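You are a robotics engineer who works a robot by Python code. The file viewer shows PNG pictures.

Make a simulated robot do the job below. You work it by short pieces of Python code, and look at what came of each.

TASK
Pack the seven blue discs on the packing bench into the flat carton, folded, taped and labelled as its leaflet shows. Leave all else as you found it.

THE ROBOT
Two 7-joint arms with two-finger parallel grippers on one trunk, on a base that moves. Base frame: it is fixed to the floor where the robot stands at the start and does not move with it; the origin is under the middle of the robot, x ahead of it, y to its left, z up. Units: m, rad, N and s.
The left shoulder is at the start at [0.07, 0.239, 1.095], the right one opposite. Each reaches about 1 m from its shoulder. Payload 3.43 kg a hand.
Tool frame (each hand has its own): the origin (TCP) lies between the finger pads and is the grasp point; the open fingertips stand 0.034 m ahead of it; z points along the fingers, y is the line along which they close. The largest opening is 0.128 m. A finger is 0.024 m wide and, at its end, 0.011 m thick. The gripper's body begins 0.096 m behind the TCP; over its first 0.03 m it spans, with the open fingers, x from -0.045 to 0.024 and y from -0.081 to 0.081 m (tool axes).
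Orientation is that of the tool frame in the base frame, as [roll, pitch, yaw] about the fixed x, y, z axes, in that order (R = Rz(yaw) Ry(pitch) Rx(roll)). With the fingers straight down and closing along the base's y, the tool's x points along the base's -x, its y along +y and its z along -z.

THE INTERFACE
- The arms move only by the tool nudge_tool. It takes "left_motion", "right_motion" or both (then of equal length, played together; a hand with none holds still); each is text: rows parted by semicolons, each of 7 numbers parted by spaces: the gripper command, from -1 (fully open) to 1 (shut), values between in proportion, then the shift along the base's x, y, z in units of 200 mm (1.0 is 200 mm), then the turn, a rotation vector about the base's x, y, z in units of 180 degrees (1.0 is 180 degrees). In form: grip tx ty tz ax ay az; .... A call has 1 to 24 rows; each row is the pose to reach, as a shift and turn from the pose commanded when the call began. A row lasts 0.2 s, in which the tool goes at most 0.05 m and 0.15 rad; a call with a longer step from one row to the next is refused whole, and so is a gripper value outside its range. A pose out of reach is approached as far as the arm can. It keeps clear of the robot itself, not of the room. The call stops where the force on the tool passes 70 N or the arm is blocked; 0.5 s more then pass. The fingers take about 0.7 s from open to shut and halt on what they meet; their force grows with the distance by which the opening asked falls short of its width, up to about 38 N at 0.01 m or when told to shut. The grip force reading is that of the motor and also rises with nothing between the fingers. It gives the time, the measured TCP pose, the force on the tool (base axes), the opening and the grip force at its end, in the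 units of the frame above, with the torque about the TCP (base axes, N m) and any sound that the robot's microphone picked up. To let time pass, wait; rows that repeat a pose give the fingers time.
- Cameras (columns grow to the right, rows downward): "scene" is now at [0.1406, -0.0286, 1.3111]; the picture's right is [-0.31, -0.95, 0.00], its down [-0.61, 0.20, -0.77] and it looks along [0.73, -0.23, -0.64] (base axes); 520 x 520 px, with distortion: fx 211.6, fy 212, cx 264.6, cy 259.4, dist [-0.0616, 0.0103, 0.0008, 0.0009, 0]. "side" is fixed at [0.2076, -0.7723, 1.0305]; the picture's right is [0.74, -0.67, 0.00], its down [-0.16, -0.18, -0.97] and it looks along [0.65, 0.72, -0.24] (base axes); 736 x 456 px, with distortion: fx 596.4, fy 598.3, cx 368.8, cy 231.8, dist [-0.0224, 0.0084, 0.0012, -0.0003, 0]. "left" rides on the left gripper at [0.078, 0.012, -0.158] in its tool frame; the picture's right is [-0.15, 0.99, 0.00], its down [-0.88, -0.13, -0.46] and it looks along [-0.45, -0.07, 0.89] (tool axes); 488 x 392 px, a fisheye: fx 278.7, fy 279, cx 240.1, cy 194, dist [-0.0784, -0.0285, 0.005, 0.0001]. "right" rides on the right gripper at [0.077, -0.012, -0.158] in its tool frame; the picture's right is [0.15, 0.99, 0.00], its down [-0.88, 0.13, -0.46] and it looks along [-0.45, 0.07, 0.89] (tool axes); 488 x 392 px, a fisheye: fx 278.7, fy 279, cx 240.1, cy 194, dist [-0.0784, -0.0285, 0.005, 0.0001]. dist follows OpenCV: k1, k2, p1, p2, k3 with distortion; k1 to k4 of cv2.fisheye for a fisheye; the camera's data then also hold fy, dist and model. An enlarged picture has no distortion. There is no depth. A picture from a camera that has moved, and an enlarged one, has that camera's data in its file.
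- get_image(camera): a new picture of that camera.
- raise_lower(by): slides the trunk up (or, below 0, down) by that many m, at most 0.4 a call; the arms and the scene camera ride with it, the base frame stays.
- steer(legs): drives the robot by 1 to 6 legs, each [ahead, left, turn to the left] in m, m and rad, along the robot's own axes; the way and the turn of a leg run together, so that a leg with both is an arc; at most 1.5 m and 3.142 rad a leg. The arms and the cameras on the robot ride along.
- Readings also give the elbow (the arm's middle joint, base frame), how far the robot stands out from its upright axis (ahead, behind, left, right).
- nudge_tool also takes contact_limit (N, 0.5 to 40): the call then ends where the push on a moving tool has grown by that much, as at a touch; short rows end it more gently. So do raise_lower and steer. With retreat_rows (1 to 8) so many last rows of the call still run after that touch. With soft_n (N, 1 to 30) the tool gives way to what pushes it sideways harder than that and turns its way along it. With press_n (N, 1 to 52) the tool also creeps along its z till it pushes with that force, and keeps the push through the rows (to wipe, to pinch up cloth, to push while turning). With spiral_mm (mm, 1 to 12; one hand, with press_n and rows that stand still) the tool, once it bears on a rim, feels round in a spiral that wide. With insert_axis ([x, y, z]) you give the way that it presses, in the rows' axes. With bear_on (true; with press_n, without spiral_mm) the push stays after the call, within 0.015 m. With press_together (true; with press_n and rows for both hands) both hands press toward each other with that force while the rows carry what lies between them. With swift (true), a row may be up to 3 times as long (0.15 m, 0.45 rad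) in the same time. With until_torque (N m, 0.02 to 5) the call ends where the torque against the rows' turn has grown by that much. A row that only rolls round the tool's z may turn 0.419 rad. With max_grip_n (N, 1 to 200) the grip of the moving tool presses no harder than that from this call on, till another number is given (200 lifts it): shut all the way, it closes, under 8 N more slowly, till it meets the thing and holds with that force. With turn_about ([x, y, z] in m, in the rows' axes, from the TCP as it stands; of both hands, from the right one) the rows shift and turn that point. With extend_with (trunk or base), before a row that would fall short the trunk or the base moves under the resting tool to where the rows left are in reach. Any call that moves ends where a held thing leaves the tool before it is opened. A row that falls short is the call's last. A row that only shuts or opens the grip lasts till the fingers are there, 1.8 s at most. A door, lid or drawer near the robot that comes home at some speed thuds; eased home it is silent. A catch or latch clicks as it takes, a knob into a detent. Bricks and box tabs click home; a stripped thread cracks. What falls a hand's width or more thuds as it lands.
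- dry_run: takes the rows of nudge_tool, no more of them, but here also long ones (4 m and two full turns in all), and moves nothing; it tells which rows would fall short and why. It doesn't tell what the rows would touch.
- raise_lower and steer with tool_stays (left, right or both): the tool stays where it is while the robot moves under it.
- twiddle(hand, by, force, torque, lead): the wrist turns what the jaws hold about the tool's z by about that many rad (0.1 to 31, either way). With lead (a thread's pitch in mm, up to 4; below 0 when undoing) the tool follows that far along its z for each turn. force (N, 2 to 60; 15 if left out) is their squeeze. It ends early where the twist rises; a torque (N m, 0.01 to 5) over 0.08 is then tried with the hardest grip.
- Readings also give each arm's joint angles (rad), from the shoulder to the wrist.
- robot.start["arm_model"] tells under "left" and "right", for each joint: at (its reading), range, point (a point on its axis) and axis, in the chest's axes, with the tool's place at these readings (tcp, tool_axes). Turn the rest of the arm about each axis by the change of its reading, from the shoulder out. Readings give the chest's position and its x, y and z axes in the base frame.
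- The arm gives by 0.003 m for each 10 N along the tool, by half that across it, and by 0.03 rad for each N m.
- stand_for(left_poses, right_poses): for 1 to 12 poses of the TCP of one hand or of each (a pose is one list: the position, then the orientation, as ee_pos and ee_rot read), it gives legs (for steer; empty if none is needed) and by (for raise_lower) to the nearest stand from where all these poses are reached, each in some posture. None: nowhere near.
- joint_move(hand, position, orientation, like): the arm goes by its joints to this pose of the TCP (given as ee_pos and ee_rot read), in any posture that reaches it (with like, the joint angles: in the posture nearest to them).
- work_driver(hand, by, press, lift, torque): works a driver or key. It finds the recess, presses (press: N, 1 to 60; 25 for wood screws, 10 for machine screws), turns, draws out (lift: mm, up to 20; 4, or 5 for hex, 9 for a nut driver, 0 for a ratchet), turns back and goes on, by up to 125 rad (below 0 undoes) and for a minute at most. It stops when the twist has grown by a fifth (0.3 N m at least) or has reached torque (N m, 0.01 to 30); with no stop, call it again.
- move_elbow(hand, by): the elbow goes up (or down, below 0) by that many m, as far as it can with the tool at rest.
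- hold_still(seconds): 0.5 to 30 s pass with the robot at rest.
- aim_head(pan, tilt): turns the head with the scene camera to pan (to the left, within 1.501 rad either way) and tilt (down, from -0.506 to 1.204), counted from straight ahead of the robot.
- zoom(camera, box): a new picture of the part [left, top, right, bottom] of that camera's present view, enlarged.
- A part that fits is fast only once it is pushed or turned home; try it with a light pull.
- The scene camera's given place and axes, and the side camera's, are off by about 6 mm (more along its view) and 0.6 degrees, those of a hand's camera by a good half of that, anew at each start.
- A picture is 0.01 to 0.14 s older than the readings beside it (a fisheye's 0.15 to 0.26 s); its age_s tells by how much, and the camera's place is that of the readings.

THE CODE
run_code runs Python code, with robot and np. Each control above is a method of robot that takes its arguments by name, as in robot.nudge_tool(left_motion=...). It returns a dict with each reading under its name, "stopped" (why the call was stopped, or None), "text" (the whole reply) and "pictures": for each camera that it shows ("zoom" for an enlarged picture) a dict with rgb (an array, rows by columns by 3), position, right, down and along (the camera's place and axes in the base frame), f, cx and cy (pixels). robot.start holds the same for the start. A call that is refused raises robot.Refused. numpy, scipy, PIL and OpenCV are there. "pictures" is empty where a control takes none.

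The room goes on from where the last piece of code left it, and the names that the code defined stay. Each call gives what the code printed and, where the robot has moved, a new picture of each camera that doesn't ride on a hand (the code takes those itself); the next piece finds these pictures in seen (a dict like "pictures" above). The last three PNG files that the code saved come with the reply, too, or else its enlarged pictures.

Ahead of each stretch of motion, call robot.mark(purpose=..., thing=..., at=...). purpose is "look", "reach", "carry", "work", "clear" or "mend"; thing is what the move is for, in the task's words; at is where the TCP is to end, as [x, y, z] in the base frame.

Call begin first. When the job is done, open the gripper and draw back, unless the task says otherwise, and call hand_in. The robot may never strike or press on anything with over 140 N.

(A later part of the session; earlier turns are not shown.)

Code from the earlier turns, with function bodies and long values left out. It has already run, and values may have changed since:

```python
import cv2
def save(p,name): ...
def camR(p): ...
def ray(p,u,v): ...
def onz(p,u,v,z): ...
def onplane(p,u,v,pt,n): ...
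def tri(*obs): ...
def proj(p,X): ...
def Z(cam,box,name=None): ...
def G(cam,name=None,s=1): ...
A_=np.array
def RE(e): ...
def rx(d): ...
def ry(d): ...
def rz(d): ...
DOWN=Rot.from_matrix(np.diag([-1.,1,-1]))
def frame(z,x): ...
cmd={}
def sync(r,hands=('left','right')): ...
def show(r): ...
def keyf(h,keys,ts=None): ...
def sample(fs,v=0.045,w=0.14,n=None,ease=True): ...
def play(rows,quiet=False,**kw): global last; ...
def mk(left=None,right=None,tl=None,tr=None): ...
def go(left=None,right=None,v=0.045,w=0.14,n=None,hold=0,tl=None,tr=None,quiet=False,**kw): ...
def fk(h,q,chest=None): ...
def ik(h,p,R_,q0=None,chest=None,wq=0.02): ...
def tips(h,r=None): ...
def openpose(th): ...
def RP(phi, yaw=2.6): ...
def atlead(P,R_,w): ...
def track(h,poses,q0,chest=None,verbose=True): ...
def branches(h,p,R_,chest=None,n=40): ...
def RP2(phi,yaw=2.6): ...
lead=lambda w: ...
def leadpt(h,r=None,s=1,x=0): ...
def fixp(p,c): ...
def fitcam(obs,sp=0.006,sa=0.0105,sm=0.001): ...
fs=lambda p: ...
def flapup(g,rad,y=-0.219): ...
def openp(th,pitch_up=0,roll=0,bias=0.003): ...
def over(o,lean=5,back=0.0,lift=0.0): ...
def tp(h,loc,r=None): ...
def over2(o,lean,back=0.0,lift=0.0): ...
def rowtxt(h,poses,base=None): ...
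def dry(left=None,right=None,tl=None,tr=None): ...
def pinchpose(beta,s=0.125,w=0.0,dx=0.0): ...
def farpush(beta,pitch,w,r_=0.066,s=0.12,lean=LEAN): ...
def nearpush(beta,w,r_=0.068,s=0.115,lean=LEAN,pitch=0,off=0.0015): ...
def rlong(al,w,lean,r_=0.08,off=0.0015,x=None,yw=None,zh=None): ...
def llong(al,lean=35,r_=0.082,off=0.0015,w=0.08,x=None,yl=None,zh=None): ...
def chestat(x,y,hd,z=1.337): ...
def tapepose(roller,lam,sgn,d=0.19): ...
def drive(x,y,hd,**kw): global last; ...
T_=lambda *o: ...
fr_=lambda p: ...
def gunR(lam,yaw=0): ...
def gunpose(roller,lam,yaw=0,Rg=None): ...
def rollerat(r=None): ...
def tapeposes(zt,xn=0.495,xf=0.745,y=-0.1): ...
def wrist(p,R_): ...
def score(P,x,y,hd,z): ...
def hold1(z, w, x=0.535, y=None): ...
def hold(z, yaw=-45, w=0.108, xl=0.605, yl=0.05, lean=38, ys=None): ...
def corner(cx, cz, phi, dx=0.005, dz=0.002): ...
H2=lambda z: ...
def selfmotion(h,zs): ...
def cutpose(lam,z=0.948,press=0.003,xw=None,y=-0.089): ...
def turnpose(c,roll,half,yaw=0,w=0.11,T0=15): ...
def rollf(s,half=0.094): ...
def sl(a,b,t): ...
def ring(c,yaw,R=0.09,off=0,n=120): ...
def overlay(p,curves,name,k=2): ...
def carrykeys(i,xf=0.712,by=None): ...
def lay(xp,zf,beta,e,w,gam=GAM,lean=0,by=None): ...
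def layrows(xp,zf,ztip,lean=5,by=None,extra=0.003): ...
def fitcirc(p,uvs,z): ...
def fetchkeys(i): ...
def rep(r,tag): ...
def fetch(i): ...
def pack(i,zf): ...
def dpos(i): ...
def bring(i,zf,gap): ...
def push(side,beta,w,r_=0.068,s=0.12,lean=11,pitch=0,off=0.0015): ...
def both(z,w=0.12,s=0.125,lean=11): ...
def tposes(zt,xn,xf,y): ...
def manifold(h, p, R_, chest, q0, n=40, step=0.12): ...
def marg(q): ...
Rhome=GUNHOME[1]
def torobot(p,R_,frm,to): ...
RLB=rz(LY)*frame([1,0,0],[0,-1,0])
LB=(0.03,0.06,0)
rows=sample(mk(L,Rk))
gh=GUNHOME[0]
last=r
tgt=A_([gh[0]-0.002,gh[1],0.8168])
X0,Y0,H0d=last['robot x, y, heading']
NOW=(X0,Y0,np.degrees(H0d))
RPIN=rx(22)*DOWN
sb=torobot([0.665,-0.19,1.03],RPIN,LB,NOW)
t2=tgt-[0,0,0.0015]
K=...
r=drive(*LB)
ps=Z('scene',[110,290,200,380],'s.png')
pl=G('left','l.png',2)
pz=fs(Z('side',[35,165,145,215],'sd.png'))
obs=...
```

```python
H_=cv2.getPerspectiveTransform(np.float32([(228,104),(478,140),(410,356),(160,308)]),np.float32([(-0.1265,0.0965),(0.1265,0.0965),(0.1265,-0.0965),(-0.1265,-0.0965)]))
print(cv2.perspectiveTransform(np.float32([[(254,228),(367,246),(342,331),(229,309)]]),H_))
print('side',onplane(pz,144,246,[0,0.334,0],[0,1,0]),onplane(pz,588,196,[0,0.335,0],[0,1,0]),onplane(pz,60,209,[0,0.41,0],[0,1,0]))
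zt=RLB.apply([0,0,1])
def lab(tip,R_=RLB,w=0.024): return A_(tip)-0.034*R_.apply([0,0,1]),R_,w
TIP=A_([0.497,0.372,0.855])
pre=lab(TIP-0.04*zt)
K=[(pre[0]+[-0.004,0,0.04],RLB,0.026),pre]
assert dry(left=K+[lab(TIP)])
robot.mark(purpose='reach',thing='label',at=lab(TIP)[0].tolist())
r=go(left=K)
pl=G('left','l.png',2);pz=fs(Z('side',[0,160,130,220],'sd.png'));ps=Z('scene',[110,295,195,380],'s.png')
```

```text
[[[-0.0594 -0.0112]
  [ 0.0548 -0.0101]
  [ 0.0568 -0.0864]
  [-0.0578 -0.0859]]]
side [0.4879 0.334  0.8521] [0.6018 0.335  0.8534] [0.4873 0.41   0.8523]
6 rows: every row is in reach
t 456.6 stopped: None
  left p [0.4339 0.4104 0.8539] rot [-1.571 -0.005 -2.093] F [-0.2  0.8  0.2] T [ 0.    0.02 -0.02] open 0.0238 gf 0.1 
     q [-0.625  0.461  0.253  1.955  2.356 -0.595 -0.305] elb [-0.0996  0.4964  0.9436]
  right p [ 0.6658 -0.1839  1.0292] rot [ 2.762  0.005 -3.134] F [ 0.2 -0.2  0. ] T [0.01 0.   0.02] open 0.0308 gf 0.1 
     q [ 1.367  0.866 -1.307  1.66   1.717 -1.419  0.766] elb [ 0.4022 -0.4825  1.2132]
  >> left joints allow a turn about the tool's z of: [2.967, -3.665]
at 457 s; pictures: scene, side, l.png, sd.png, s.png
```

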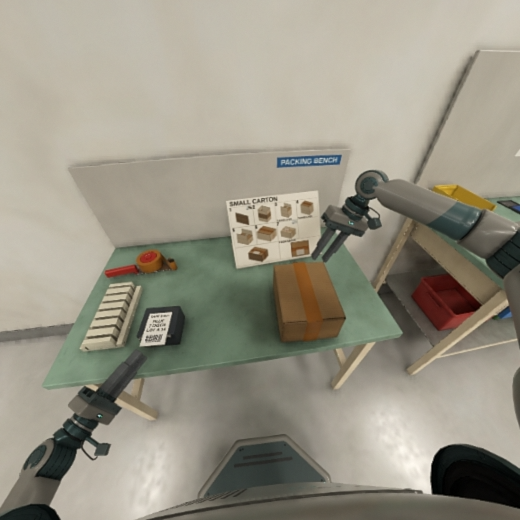

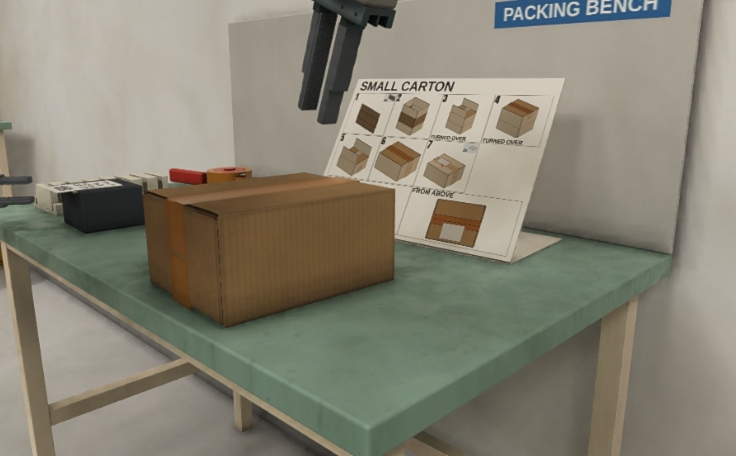

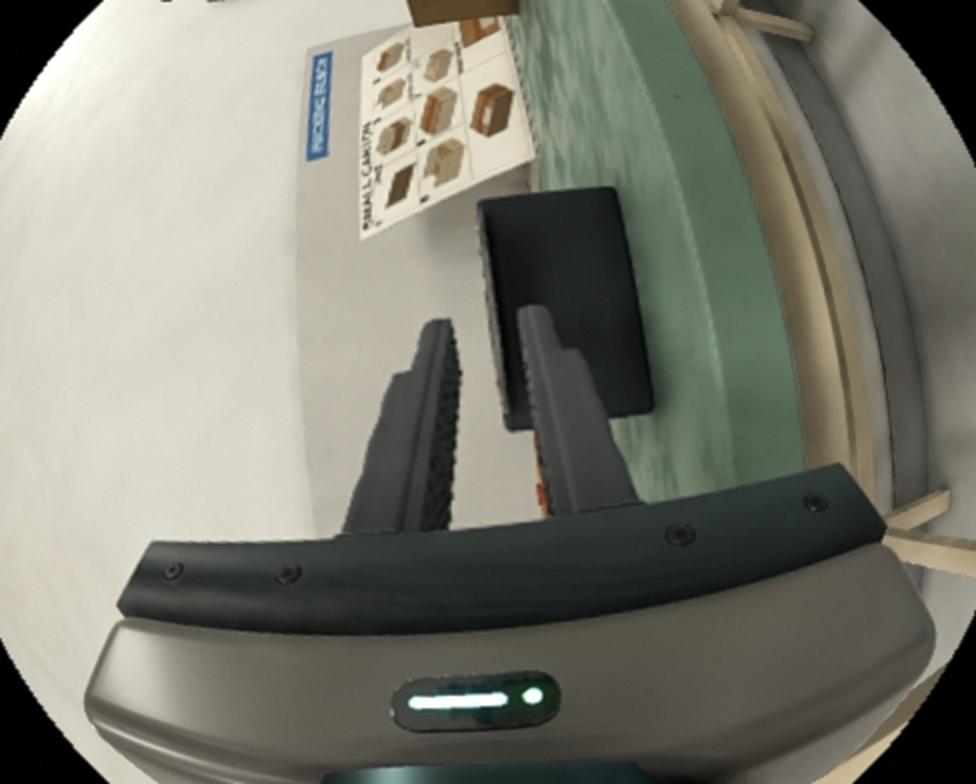

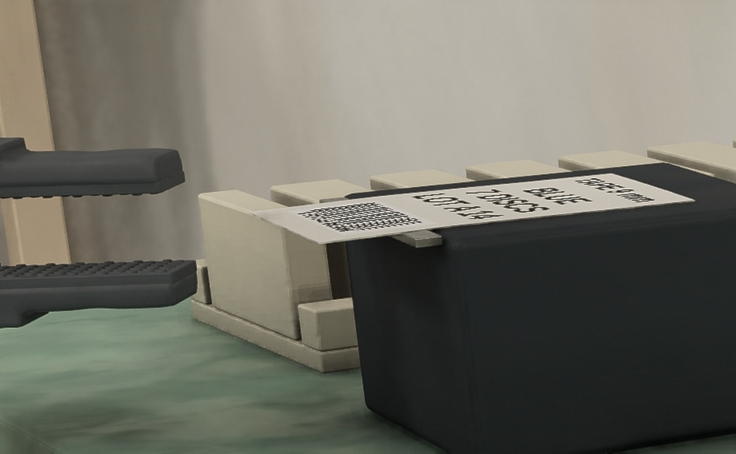

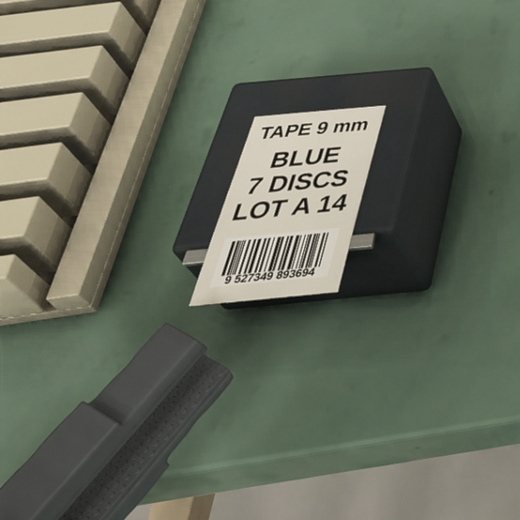

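```python
w=0.0238
pts={'up pad R':tp('left',[0.012,-w/2,0.034]),'low pad R':tp('left',[0.012,w/2,0.034]),'up top L':tp('left',[-0.012,-w/2-0.011,0.034]),'up top R':tp('left',[0.012,-w/2-0.011,0.034])}
for k,v in pts.items(): print(k,v.round(4),'side',proj(pz,v).round(0),'scene',proj(ps,v).round(0),'left',(proj(pl,v)*2).round(0))
e1=onz(ps,232,372,pts['low pad R'][2])-pts['low pad R'];e2=onz(ps,166,323,pts['up top L'][2])-pts['up top L'];print('scene bias',e1,e2)
e3=onplane(pz,197,267,pts['low pad R'],[0,1,0])-pts['low pad R'];e4=onplane(pz,186,182,pts['up pad R'],[0,1,0])-pts['up pad R'];print('side bias',e3,e4)
for z in(0.853,):
    cs=A_([onz(ps,*uv,z) for uv in[(189,306),(339,292),(386,106),(254,116)]])-(e1+e2)/2;print(cs.round(4))
print('side nearR',onplane(pz,322,244,[0,cs[1,1],0],[0,1,0])-(e3+e4)/2,'nearL',onplane(pz,247,211,[0,cs[0,1],0],[0,1,0])-(e3+e4)/2)
print('left cam edge',onplane(pl,478/2,212/2,[0.484,0,0],[1,0,0]),onplane(pl,499/2,400/2,[0.484,0,0],[1,0,0]))
```

```text
up pad R [0.4574 0.3831 0.8659] side [[162. 190.]] scene [[216. 339.]] left [[444. 316.]]
low pad R [0.4574 0.383  0.8421] side [[172. 265.]] scene [[234. 359.]] left [[509. 307.]]
up top L [0.4694 0.4039 0.8767] side [[183. 144.]] scene [[173. 310.]] left [[427. 378.]]
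up top R [0.4574 0.3831 0.8769] side [[158. 154.]] scene [[207. 330.]] left [[415. 321.]]
scene bias [-0.0069 -0.0012  0.    ] [-0.0064  0.001   0.    ]
side bias [ 0.0069 -0.     -0.0014] [0.0068 0.     0.0017]
[[0.4895 0.4101 0.853 ]
 [0.49   0.3327 0.853 ]
 [0.6054 0.3343 0.853 ]
 [0.6055 0.4119 0.853 ]]
side nearR [0.4811 0.3327 0.8519] nearL [0.4798 0.4101 0.8525]
left cam edge [0.484  0.3337 0.8492] [0.484  0.4154 0.8507]
at 457 s; pictures: none, as the robot has not moved
```

```python
TIP=A_([0.5005,0.372,0.8542])
r=go(left=[lab(TIP)],v=0.018,quiet=True);print(r['left_ee_pos'],r['left_force'])
r=go(left=[lab(TIP,w=0)],n=1,quiet=True);print(r['left_ee_pos'],r['left_force'],r['left_opening'],r['left_grip_force'])
ps0=Z('scene',[110,295,195,380],'s0.png');r0=last
robot.mark(purpose='carry',thing='label',at=[0.55,-0.066,0.95])
r=go(left=[lab(TIP+[-0.006,0,0.006],w=0),lab(TIP+[-0.02,-0.003,0.025],w=0),lab(TIP+[-0.02,-0.02,0.06],w=0)],v=0.018)
ps=Z('scene',[95,290,195,390],'s.png');pz=fs(Z('side',[0,130,140,220],'sd.png'))
```

```text
[0.4722, 0.3931, 0.8529] [-0.1, -0.2, -0.7]
[0.4707, 0.3924, 0.8555] [0.7, 0.6, 3.9] 0.0005 38.1
t 460.3 stopped: None
  left p [0.4526 0.3719 0.9135] rot [-1.568 -0.002 -2.092] F [0.2 0.  0.1] T [ 0.06 -0.02  0.  ] open 0.0005 gf 38.0 
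     q [-0.63   0.581  0.147  2.155  2.309 -0.33  -0.192] elb [-0.0845  0.539   0.9589]
  right p [ 0.6656 -0.1839  1.0293] rot [ 2.762  0.005 -3.134] F [-1.2  0.3  0.7] T [ 0.01 -0.05  0.  ] open 0.0308 gf 0.2 
     q [ 1.367  0.866 -1.307  1.662  1.717 -1.419  0.766] elb [ 0.4022 -0.4825  1.2132]
  >> left joints allow a turn about the tool's z of: [3.142, -3.665]
at 460 s; pictures: scene, side, s0.png, s.png, sd.png
```

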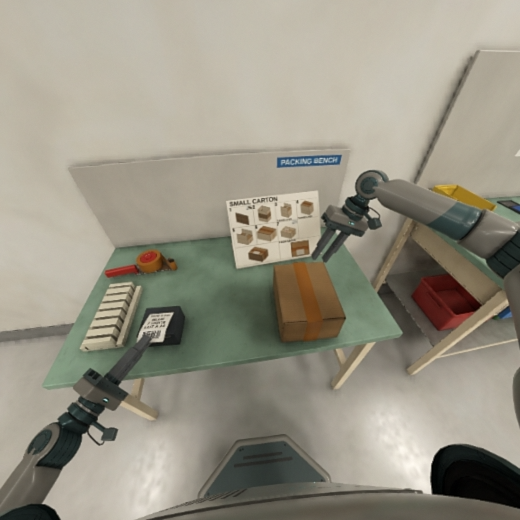

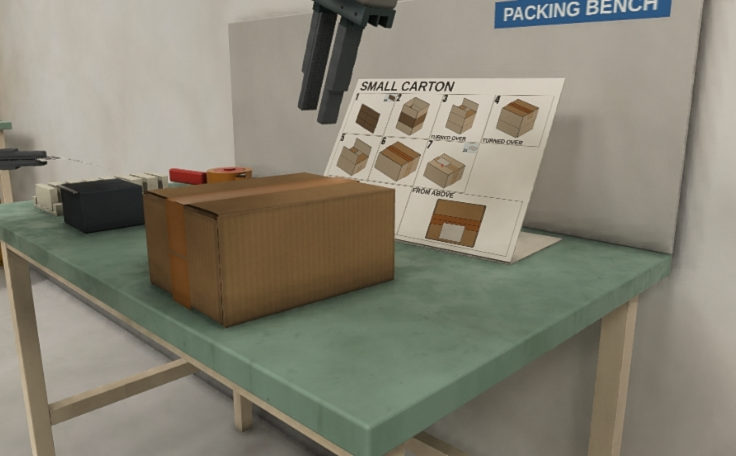

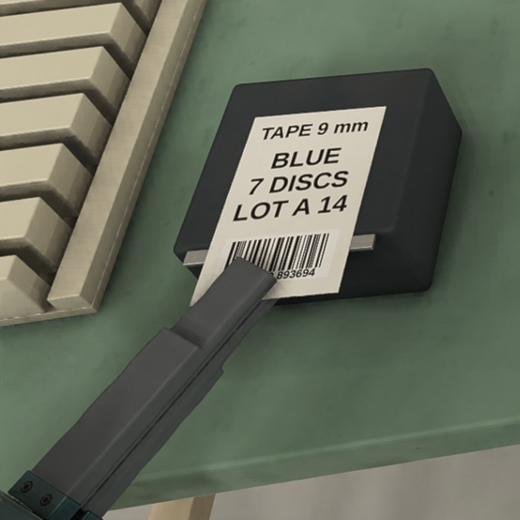

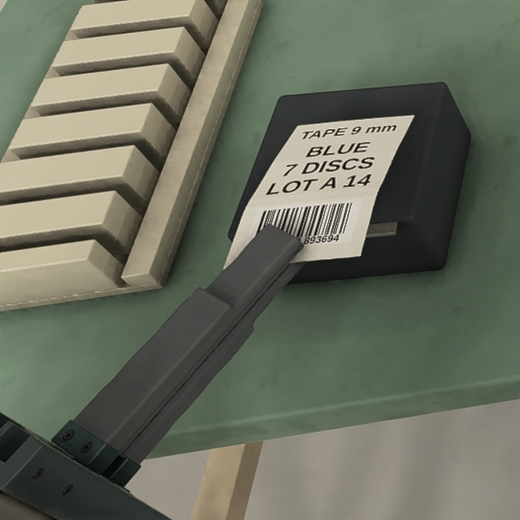

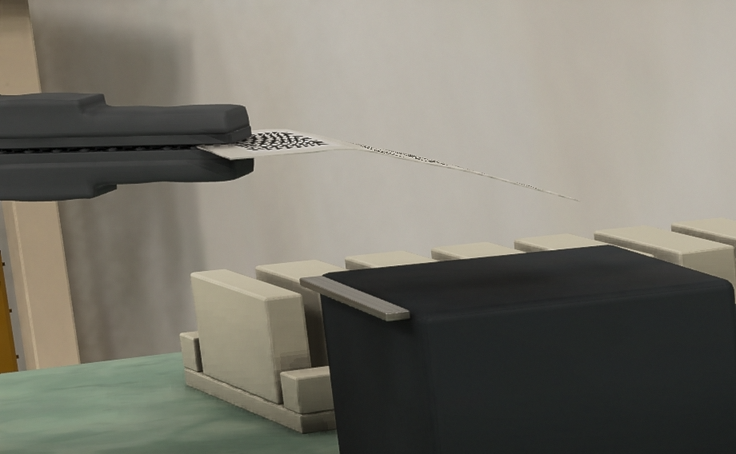

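```python
RLP=ry(8)*rz(-1.4)*RLB
LT=A_([0.5835,-0.081,0.958])
L=[lab([0.485,0.27,0.955],RLB,0),lab([0.53,0.08,0.975],sl(RLB,RLP,0.6),0),lab(LT+[-0.008,0.025,0.01],RLP,0),lab(LT,RLP,0)]
Rk=[([0.662,-0.12,1.02],sl(RPIN,DOWN,0.6),0.03),([0.657,-0.084,1.0],DOWN,0.03)]
ok=dry(left=L+[lab([0.577,-0.081,0.923],RLP,0),lab([0.53,-0.07,0.935],RLP,0.01)]) and dry(left=L,right=Rk)
if ok:
    robot.mark(purpose='carry',thing='label',at=lab(LT,RLP,0)[0].tolist())
    r=go(left=L,right=Rk,v=0.04)
    ps=Z('scene',[255,255,355,355],'s.png');pz=fs(Z('side',[130,110,360,240],'sd.png'));pr=fr_(G('right','r.png',2))
```

```text
14 rows: every row is in reach
12 rows: every row is in reach
t 463.4 stopped: None
  left p [ 0.5542 -0.0601  0.9591] rot [-1.689 -0.071 -2.112] F [ 0.3  0.8 -0.5] T [-0.03  0.02  0.01] open 0.0005 gf 38.3 
     q [ 0.283  0.188 -1.07   2.098  2.587  0.876 -0.693] elb [0.2326 0.3533 0.8615]
  right p [ 0.6587 -0.0851  1.    ] rot [3.141 0.    3.137] F [0.9 0.4 0.1] T [-0.01 -0.01  0.01] open 0.0308 gf 0.0 
     q [ 1.457  0.557 -1.48   1.691  1.475 -1.613  1.141] elb [ 0.4808 -0.3756  1.2252]
  >> left joints allow a turn about the tool's z of: [3.84, -4.189]
  >> right joints allow a turn about the tool's z of: [1.92, -4.014]
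at 463 s; pictures: scene, side, s.png, sd.png, r.png
```

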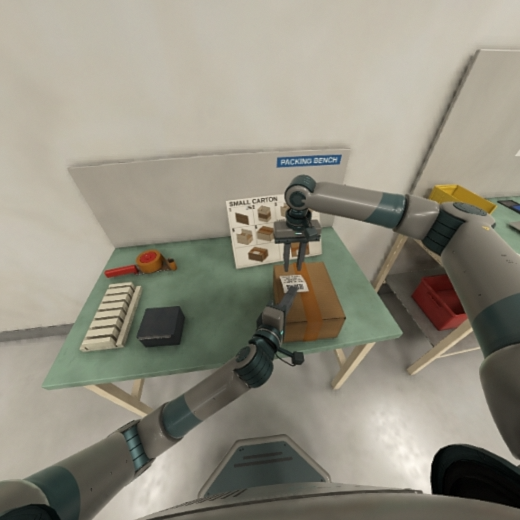

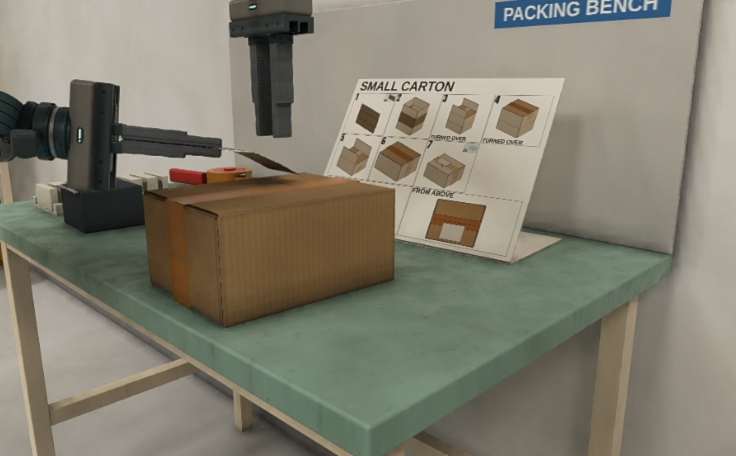

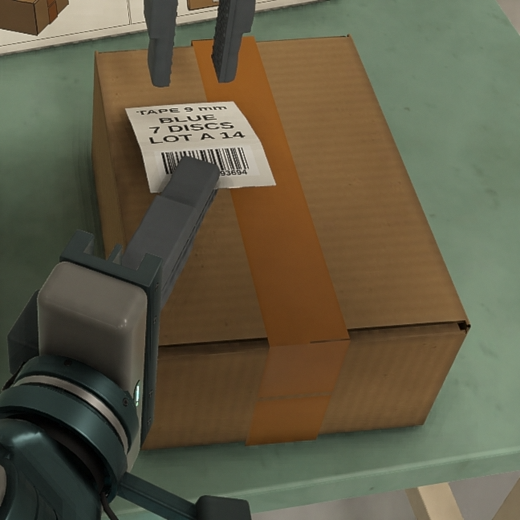

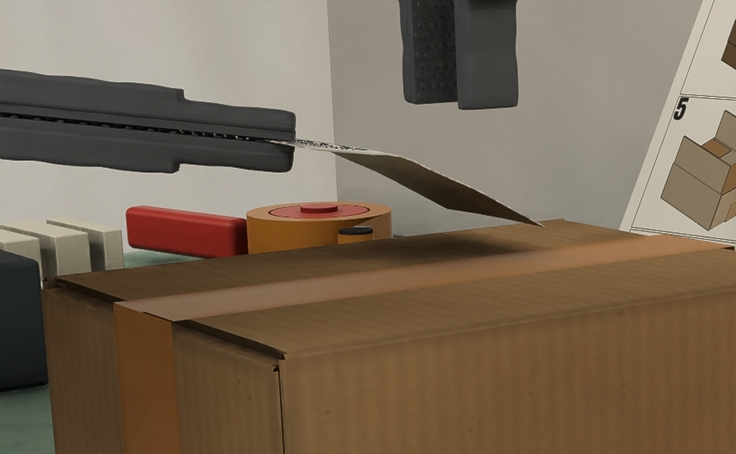

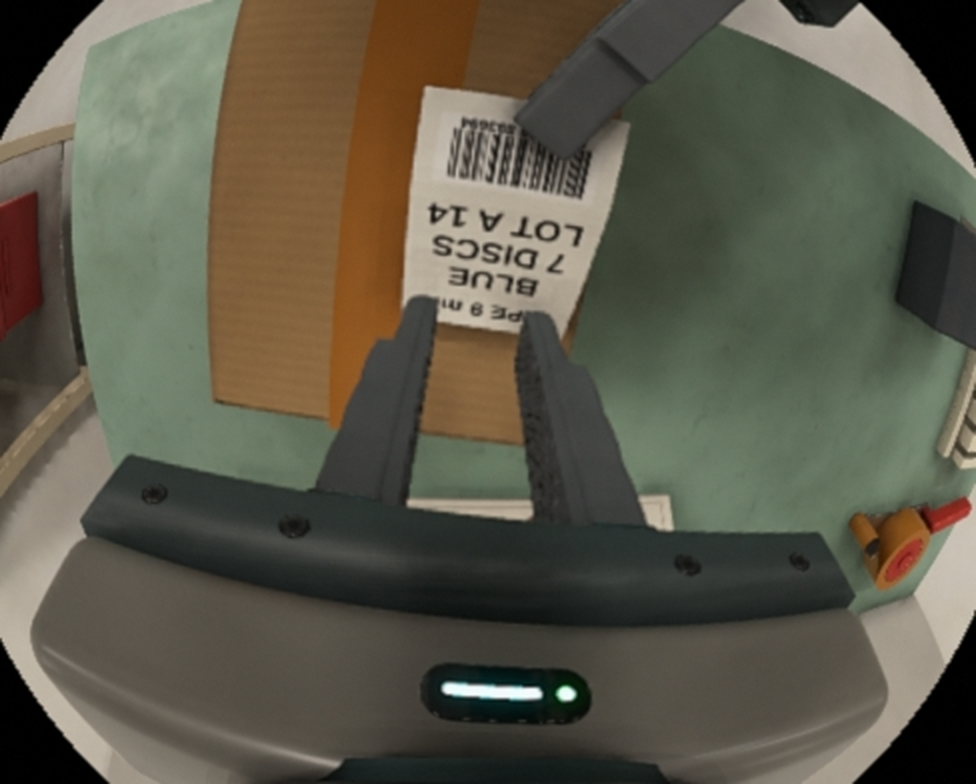

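```python
print('nearR',tri((ps,276,185),(pr,425/2,86/2)),'nearL',tri((ps,150,193),(pr,629/2,124/2)))
print('farR',tri((ps,233,101),(pz,545,226)),'farL',tri((ps,125,108),(pr,562/2,335/2)))
for nm,p,uvs in[('scene',ps,[(97,52),(351,36),(468,323),(268,341),(349,336),(194,45),(255,40)]),('right',pr,[(214/2,402/2),(331/2,420/2),(376/2,2/2),(476/2,2/2),(240/2,2/2),(575/2,335/2)])]:
    print(nm,[onz(p,*uv,0.9055).round(4).tolist()[:2] for uv in uvs])
print('label far (right cam)',onz(pr,401/2,310/2,0.918),onz(pr,562/2,335/2,0.918),'near',onz(pr,425/2,86/2,0.9565),onz(pr,629/2,124/2,0.9565))
print('label far (scene)',onz(ps,233,101,0.918),onz(ps,125,108,0.918),'near',onz(ps,276,185,0.9565),onz(ps,150,193,0.9565))
print('side far R',onplane(pz,545,226,[0,-0.121,0],[0,1,0]),tp('left',[0,0,0.034]))
```

```text
nearR (array([ 0.569 , -0.12  ,  0.9586]), [0.0031, 0.0031]) nearL (array([ 0.5707, -0.0453,  0.9577]), [0.0009, 0.0009])
farR (array([ 0.6739, -0.1239,  0.9177]), [0.0015, 0.0015]) farL (array([ 0.6678, -0.0468,  0.9264]), [0.0007, 0.0007])
scene [[0.7456, -0.037], [0.7451, -0.2332], [0.4962, -0.2301], [0.4953, -0.1079], [0.4942, -0.1566], [0.7464, -0.1114], [0.7475, -0.1589]]
right [[0.7396, -0.2248], [0.7395, -0.1535], [0.5235, -0.152], [0.5203, -0.1071], [0.5172, -0.2239], [0.674, -0.0366]]
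label far (right cam) [ 0.669  -0.1195  0.918 ] [ 0.6704 -0.0455  0.918 ] near [ 0.5696 -0.1172  0.9565] [ 0.5711 -0.0442  0.9565]
label far (scene) [ 0.6755 -0.1247  0.918 ] [ 0.6759 -0.0478  0.918 ] near [ 0.5701 -0.1238  0.9565] [ 0.571  -0.0463  0.9565]
side far R [ 0.6746 -0.121   0.9162] [ 0.583  -0.0777  0.9551]
at 463 s; pictures: none, as the robot has not moved
```

```python
LY0=-0.0828
L=[lab([0.5865,LY0,0.947],RLP,0),lab([0.582,LY0,0.936],RLP,0),lab([0.5775,LY0,0.925],RLP,0)]
Rk=[([0.657,-0.084,0.985],DOWN,0.03),([0.657,-0.084,0.972],DOWN,0.03),([0.657,-0.084,0.96],DOWN,0.03)]
robot.mark(purpose='carry',thing='label',at=L[-1][0].tolist())
r=go(left=L,right=Rk,v=0.008,w=0.1,n=5)
ps=Z('scene',[255,255,355,355],'s.png');pz=fs(Z('side',[170,130,330,220],'sd.png'));pr=fr_(G('right','r.png',2))
```

```text
t 465.0 stopped: None
  left p [ 0.5506 -0.0631  0.9261] rot [-1.69  -0.072 -2.112] F [-1.   0.3 -0.3] T [ 0.02  0.02 -0.01] open 0.0005 gf 38.2 
     q [ 0.225  0.19  -1.061  2.033  2.513  0.785 -0.649] elb [0.2108 0.3546 0.8563]
  right p [ 0.6581 -0.0839  0.9605] rot [ 3.141 -0.002  3.137] F [ 0.3  0.3 -1. ] T [-0.05  0.03 -0.02] open 0.0308 gf 0.1 
     q [ 1.408  0.552 -1.517  1.674  1.426 -1.553  1.131] elb [ 0.4814 -0.3736  1.2071]
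  >> left joints allow a turn about the tool's z of: [3.84, -4.189]
  >> right joints allow a turn about the tool's z of: [1.92, -4.014]
at 465 s; pictures: scene, side, s.png, sd.png, r.png
```

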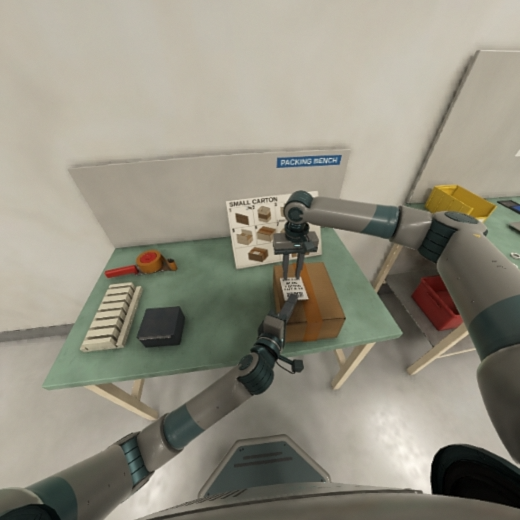

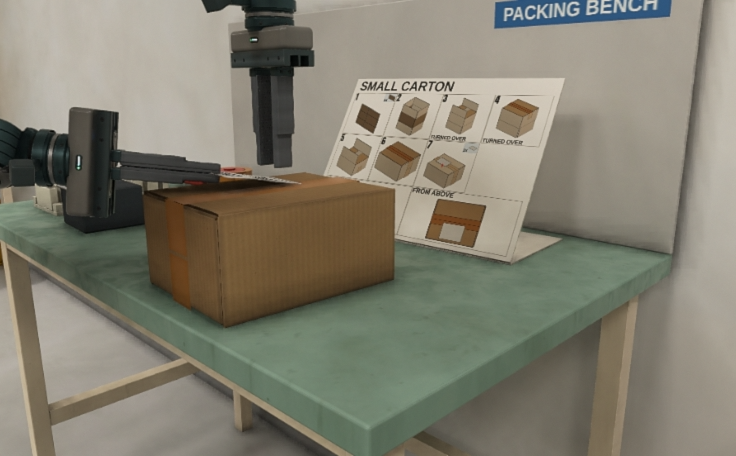

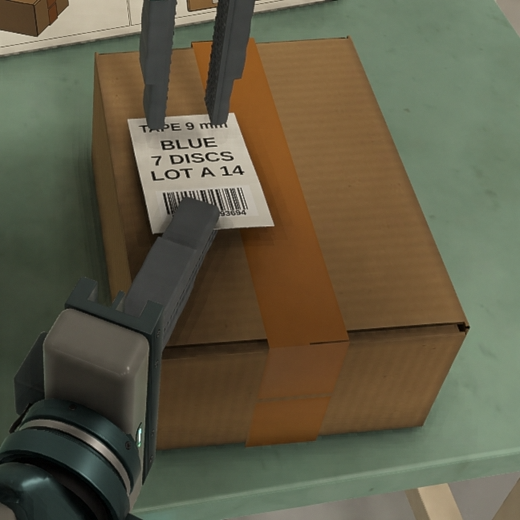

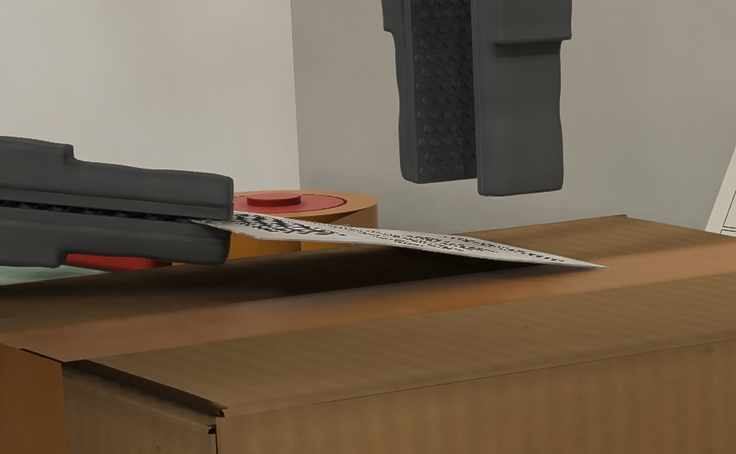

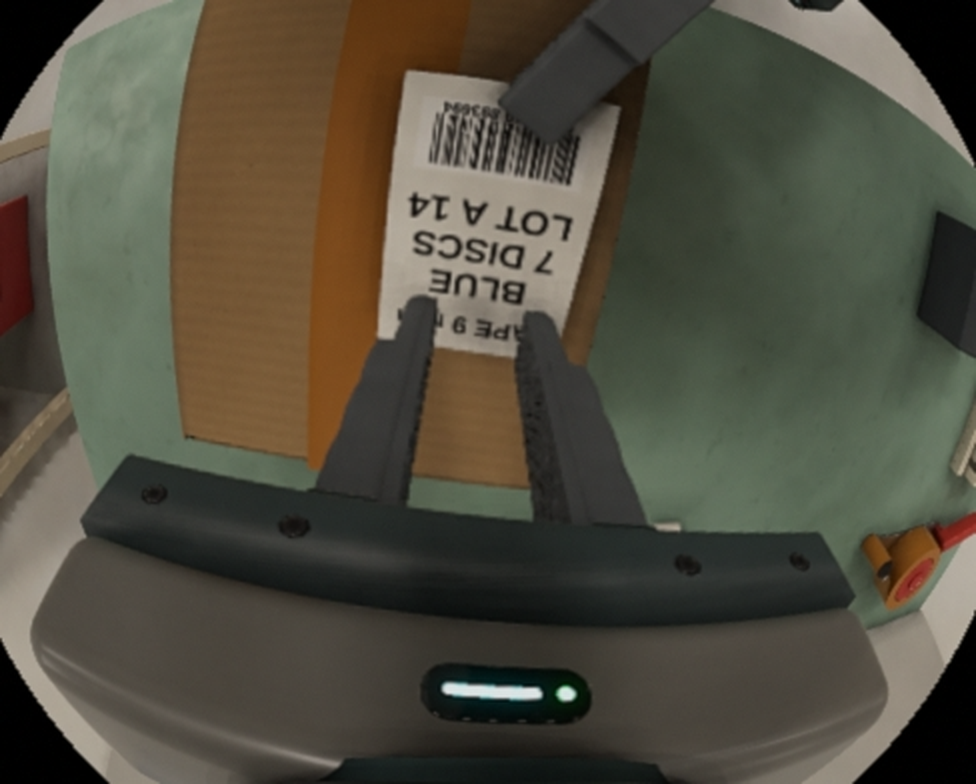

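```python
print('scene',[onz(ps,*uv,z).round(4).tolist() for uv,z in[((128,120),0.906),((234,113),0.906),((274,226),0.923),((153,234),0.923)]])
print('right',[onz(pr,u/2,v/2,z).round(4).tolist() for u,v,z in[(378,338,0.906),(480,353,0.906),(406,70,0.923),(620,107,0.923),(186,437,0.9055),(470,485,0.9055)]])
robot.mark(purpose='work',thing='label',at=[0.659,-0.084,0.937])
r=go(right=[([0.659,-0.084,0.947],DOWN,0.03),([0.659,-0.084,0.9405],DOWN,0.03),([0.659,-0.084,0.9365],DOWN,0.03)],n=4,hold=1)
pz=fs(Z('side',[170,130,330,220],'sd.png'))
```

```text
scene [[0.6766, -0.0506, 0.906], [0.6764, -0.1271, 0.906], [0.5652, -0.1263, 0.923], [0.5661, -0.0495, 0.923]]
right [[0.6735, -0.1239, 0.906], [0.6743, -0.0818, 0.906], [0.566, -0.1229, 0.923], [0.5672, -0.049, 0.923], [0.7395, -0.2226, 0.9055], [0.7413, -0.0767, 0.9055]]
t 466.1 stopped: None
  left p [ 0.5506 -0.0632  0.9261] rot [-1.69  -0.072 -2.112] F [ 0.1 -0.5  0.6] T [0.04 0.05 0.02] open 0.0005 gf 38.2 
     q [ 0.227  0.19  -1.061  2.033  2.515  0.787 -0.649] elb [0.2108 0.3546 0.8563]
  right p [ 0.6593 -0.0867  0.9392] rot [ 3.139 -0.002  3.137] F [ 1.  -0.2  4.9] T [-0.02  0.03 -0.02] open 0.0308 gf 0.0 
     q [ 1.377  0.548 -1.525  1.66   1.398 -1.529  1.122] elb [ 0.4799 -0.3701  1.1947]
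  >> right joints allow a turn about the tool's z of: [1.92, -4.014]
at 466 s; pictures: scene, side, sd.png
```

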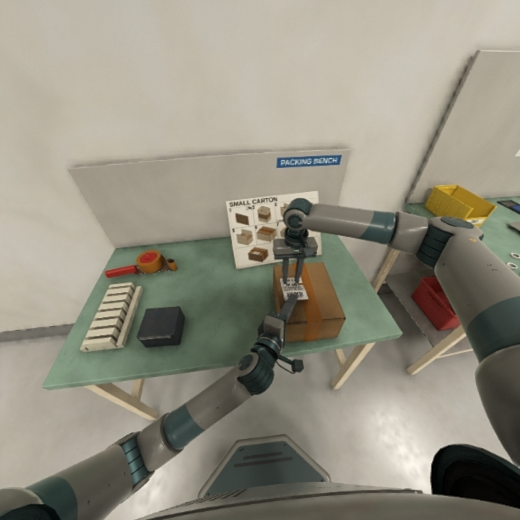

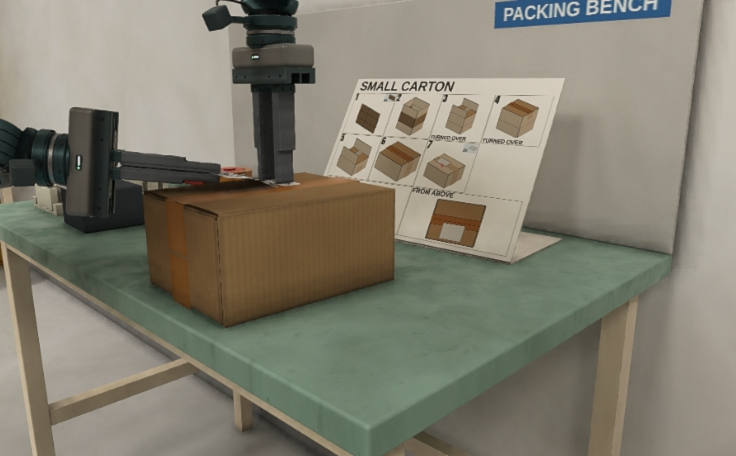

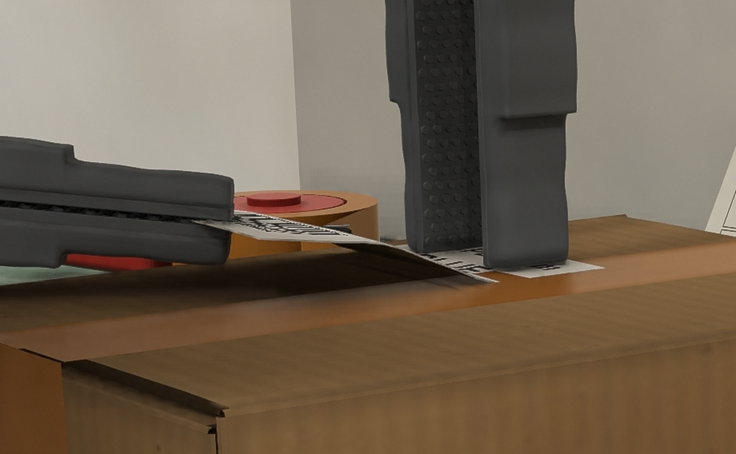

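```python
p,R_,_=cmd['left'];zt=R_.apply([0,0,1])
L=[(p+[0,0,0.004],R_,0.012),(p+[0,0,0.004]-0.012*zt,R_,0.012),(p+[0,0,0.006]-0.045*zt,R_,0.02),(p+[-0.085,0.11,0.04],R_,0.05),([0.46,0.22,1.02],RLB,0.09)]
Rk=[([0.659,-0.0845,0.9335],DOWN,0.03)]*5
TT=[0.12,0.27,0.45,0.72,1]
assert dry(left=L,tl=TT)
robot.mark(purpose='clear',thing='label',at=[0.46,0.22,1.02])
r=go(left=L,right=Rk,tl=TT,tr=TT,n=1,quiet=True) if False else None
rows=[L[0],L[0],L[1],L[2]]
cmd0=list(cmd['left']);cmd['left']=list(L[2]);tail=sample(mk(L[3:]),0.045)['left'];cmd['left']=cmd0
rows+=tail
r=play({'left':rows,'right':[Rk[0]]*len(rows)})
pz=fs(Z('side',[170,130,330,220],'sd.png'));pr=fr_(G('right','r.png',2))
```

```text
9 rows: left hand would fall short: row 7, 8, 9 (row 7: joint 4 at its end (1 is at the shoulder); short by 0.033 m and 0.017 rad; the last pose is in reach with the trunk moved by 0.05 m; with extend_with the robot looks for a place from which the rows are in reach)
Traceback (most recent call last):
  File "code169", line 5, in <module>
    assert dry(left=L,tl=TT)
           ~~~^^^^^^^^^^^^^^
AssertionError
at 466 s; pictures: scene, side
```

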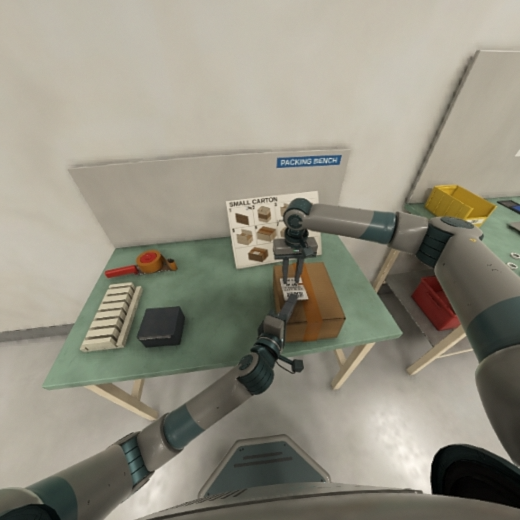

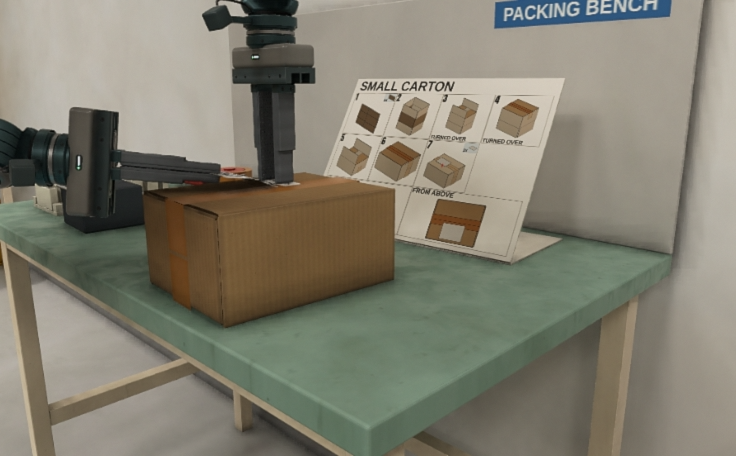

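```python
L=[(p+[0,0,0.004],R_,0.012),(p+[0,0,0.004]-0.012*zt,R_,0.012),(p+[0,0,0.006]-0.045*zt,R_,0.02),(p+[-0.075,0.09,0.016],R_,0.06),([0.45,0.16,0.94],RLB,0.128)]
rows=[L[0],L[0],L[1],L[2]]
cmd0=list(cmd['left']);cmd['left']=list(L[2]);tail=sample(mk(L[3:]),0.045)['left'];cmd['left']=cmd0
rows+=tail
t=robot.dry_run(left_motion=rowtxt('left',rows))['text'];print(t);assert 'every row' in t
robot.mark(purpose='clear',thing='label',at=[0.45,0.16,0.94])
r=play({'left':rows,'right':[Rk[0]]*len(rows)})
pz=fs(Z('side',[170,130,330,220],'sd.png'));pr=fr_(G('right','r.png',2))
```

```text
every row is in reach
t 468.4 stopped: stopped in row 10 (left hand): the force on the tool passed its limit at 77 N (the readings are from after the stop); the commanded pose is now the measured one
  left p [0.4562 0.1096 0.9721] rot [-1.465 -0.08  -2.146] F [-10.1  11.4  16.1] T [0.36 0.41 0.16] open 0.1252 gf 0.1 
     q [-0.138  0.557 -0.813  2.36   2.169  0.442 -0.328] elb [0.0651 0.506  0.8906]
  right p [ 0.6581 -0.0789  0.9393] rot [-3.14  -0.006  3.133] F [ 2.4 -5.2  6.6] T [-0.08 -0.2  -0.14] open 0.0303 gf 0.1 
     q [ 1.377  0.545 -1.522  1.653  1.401 -1.531  1.124] elb [ 0.4771 -0.3717  1.1929]
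  >> left joints allow a turn about the tool's z of: [3.142, -4.014]
  >> right joints allow a turn about the tool's z of: [1.92, -4.014]
  >> stops so far: 1, the hardest at 77 N
  >> stopped in row 10 (left hand): the force on the tool passed its limit at 77 N (the readings are from after the stop); the commanded pose is now the measured one
at 469 s; hardest force stop 77 N; pictures: scene, side, sd.png, r.png
```

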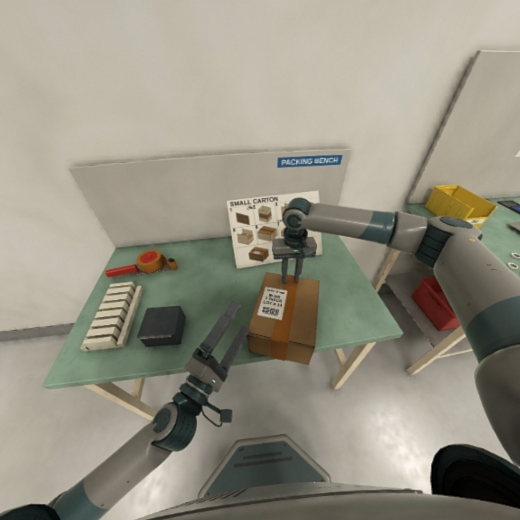

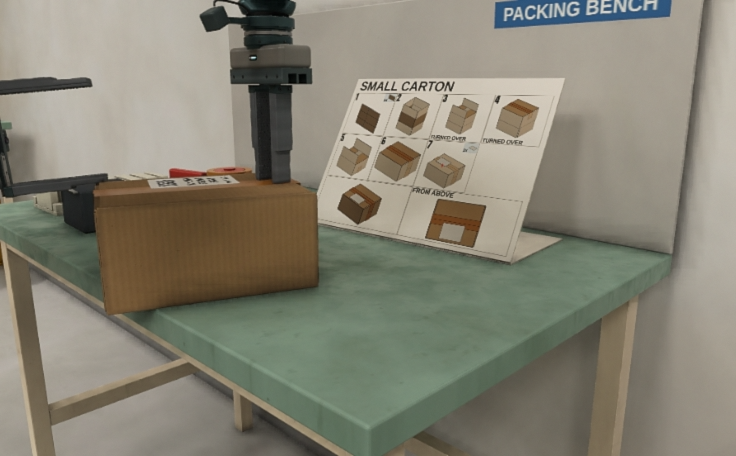

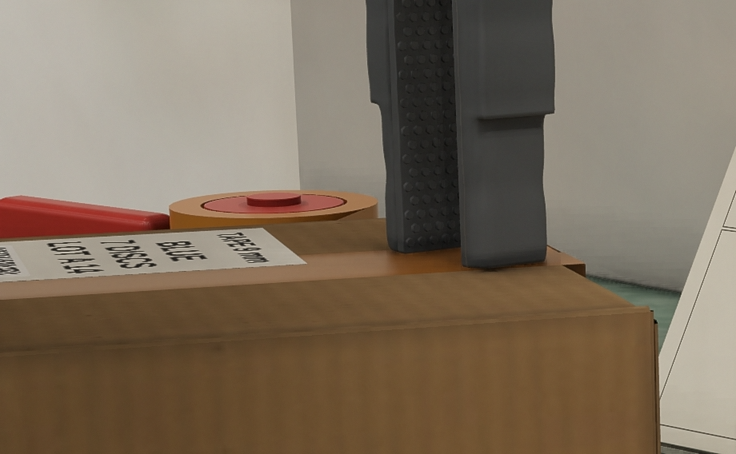

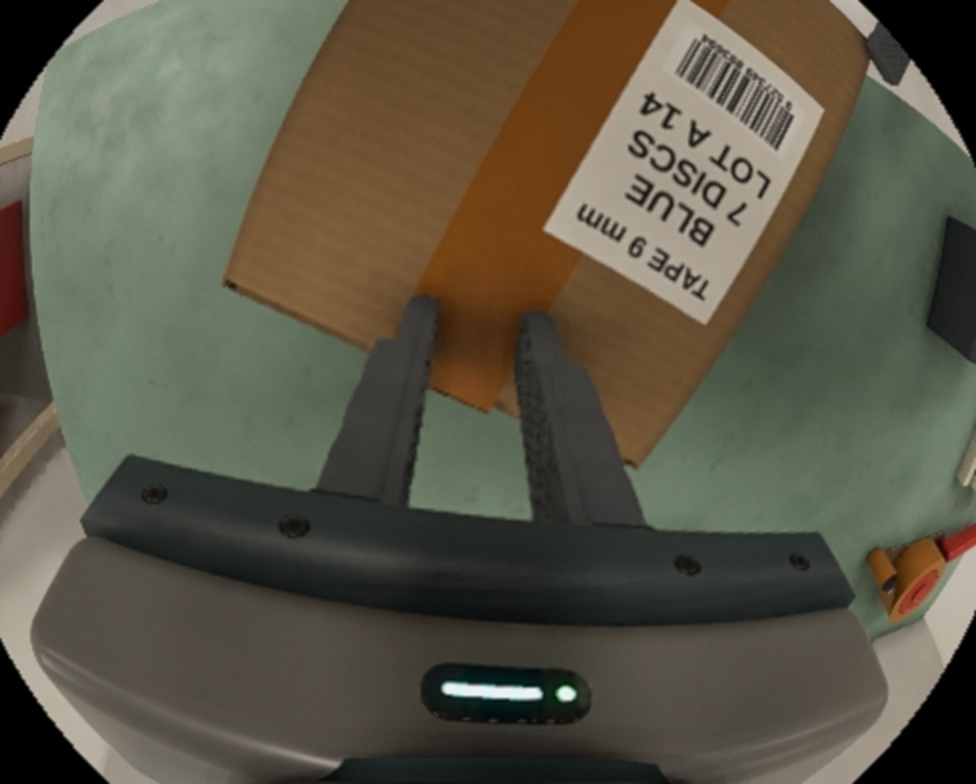

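```python
ps=Z('scene',[195,255,335,395],'s.png');pz=fs(Z('side',[20,130,340,330],'sd.png'));pl=G('left','l.png',2)
print(tp('left',[0.012,0.0626+0.011,0.034]),tp('left',[-0.012,0.0626+0.011,0.034]),tp('left',[0.012,0.0626,0.034]),cmd)
```

```text
[0.4816 0.0723 0.9037] [0.4946 0.0923 0.9018] [0.4811 0.0736 0.9146] {'left': [array([0.4562, 0.1096, 0.9721]), Rotation.from_matrix(array([[-0.5423,  0.0454,  0.839 ],
                            [-0.8364, -0.1241, -0.5339],
                            [ 0.0799, -0.9912,  0.1053]])), 0.128], 'right': [array([ 0.6581, -0.0789,  0.9393]), Rotation.from_matrix(array([[-0.9999,  0.0086, -0.006 ],
                            [ 0.0086,  1.    , -0.0015],
                            [ 0.006 , -0.0016, -1.    ]])), 0.03]}
at 469 s; pictures: s.png, sd.png, l.png
```

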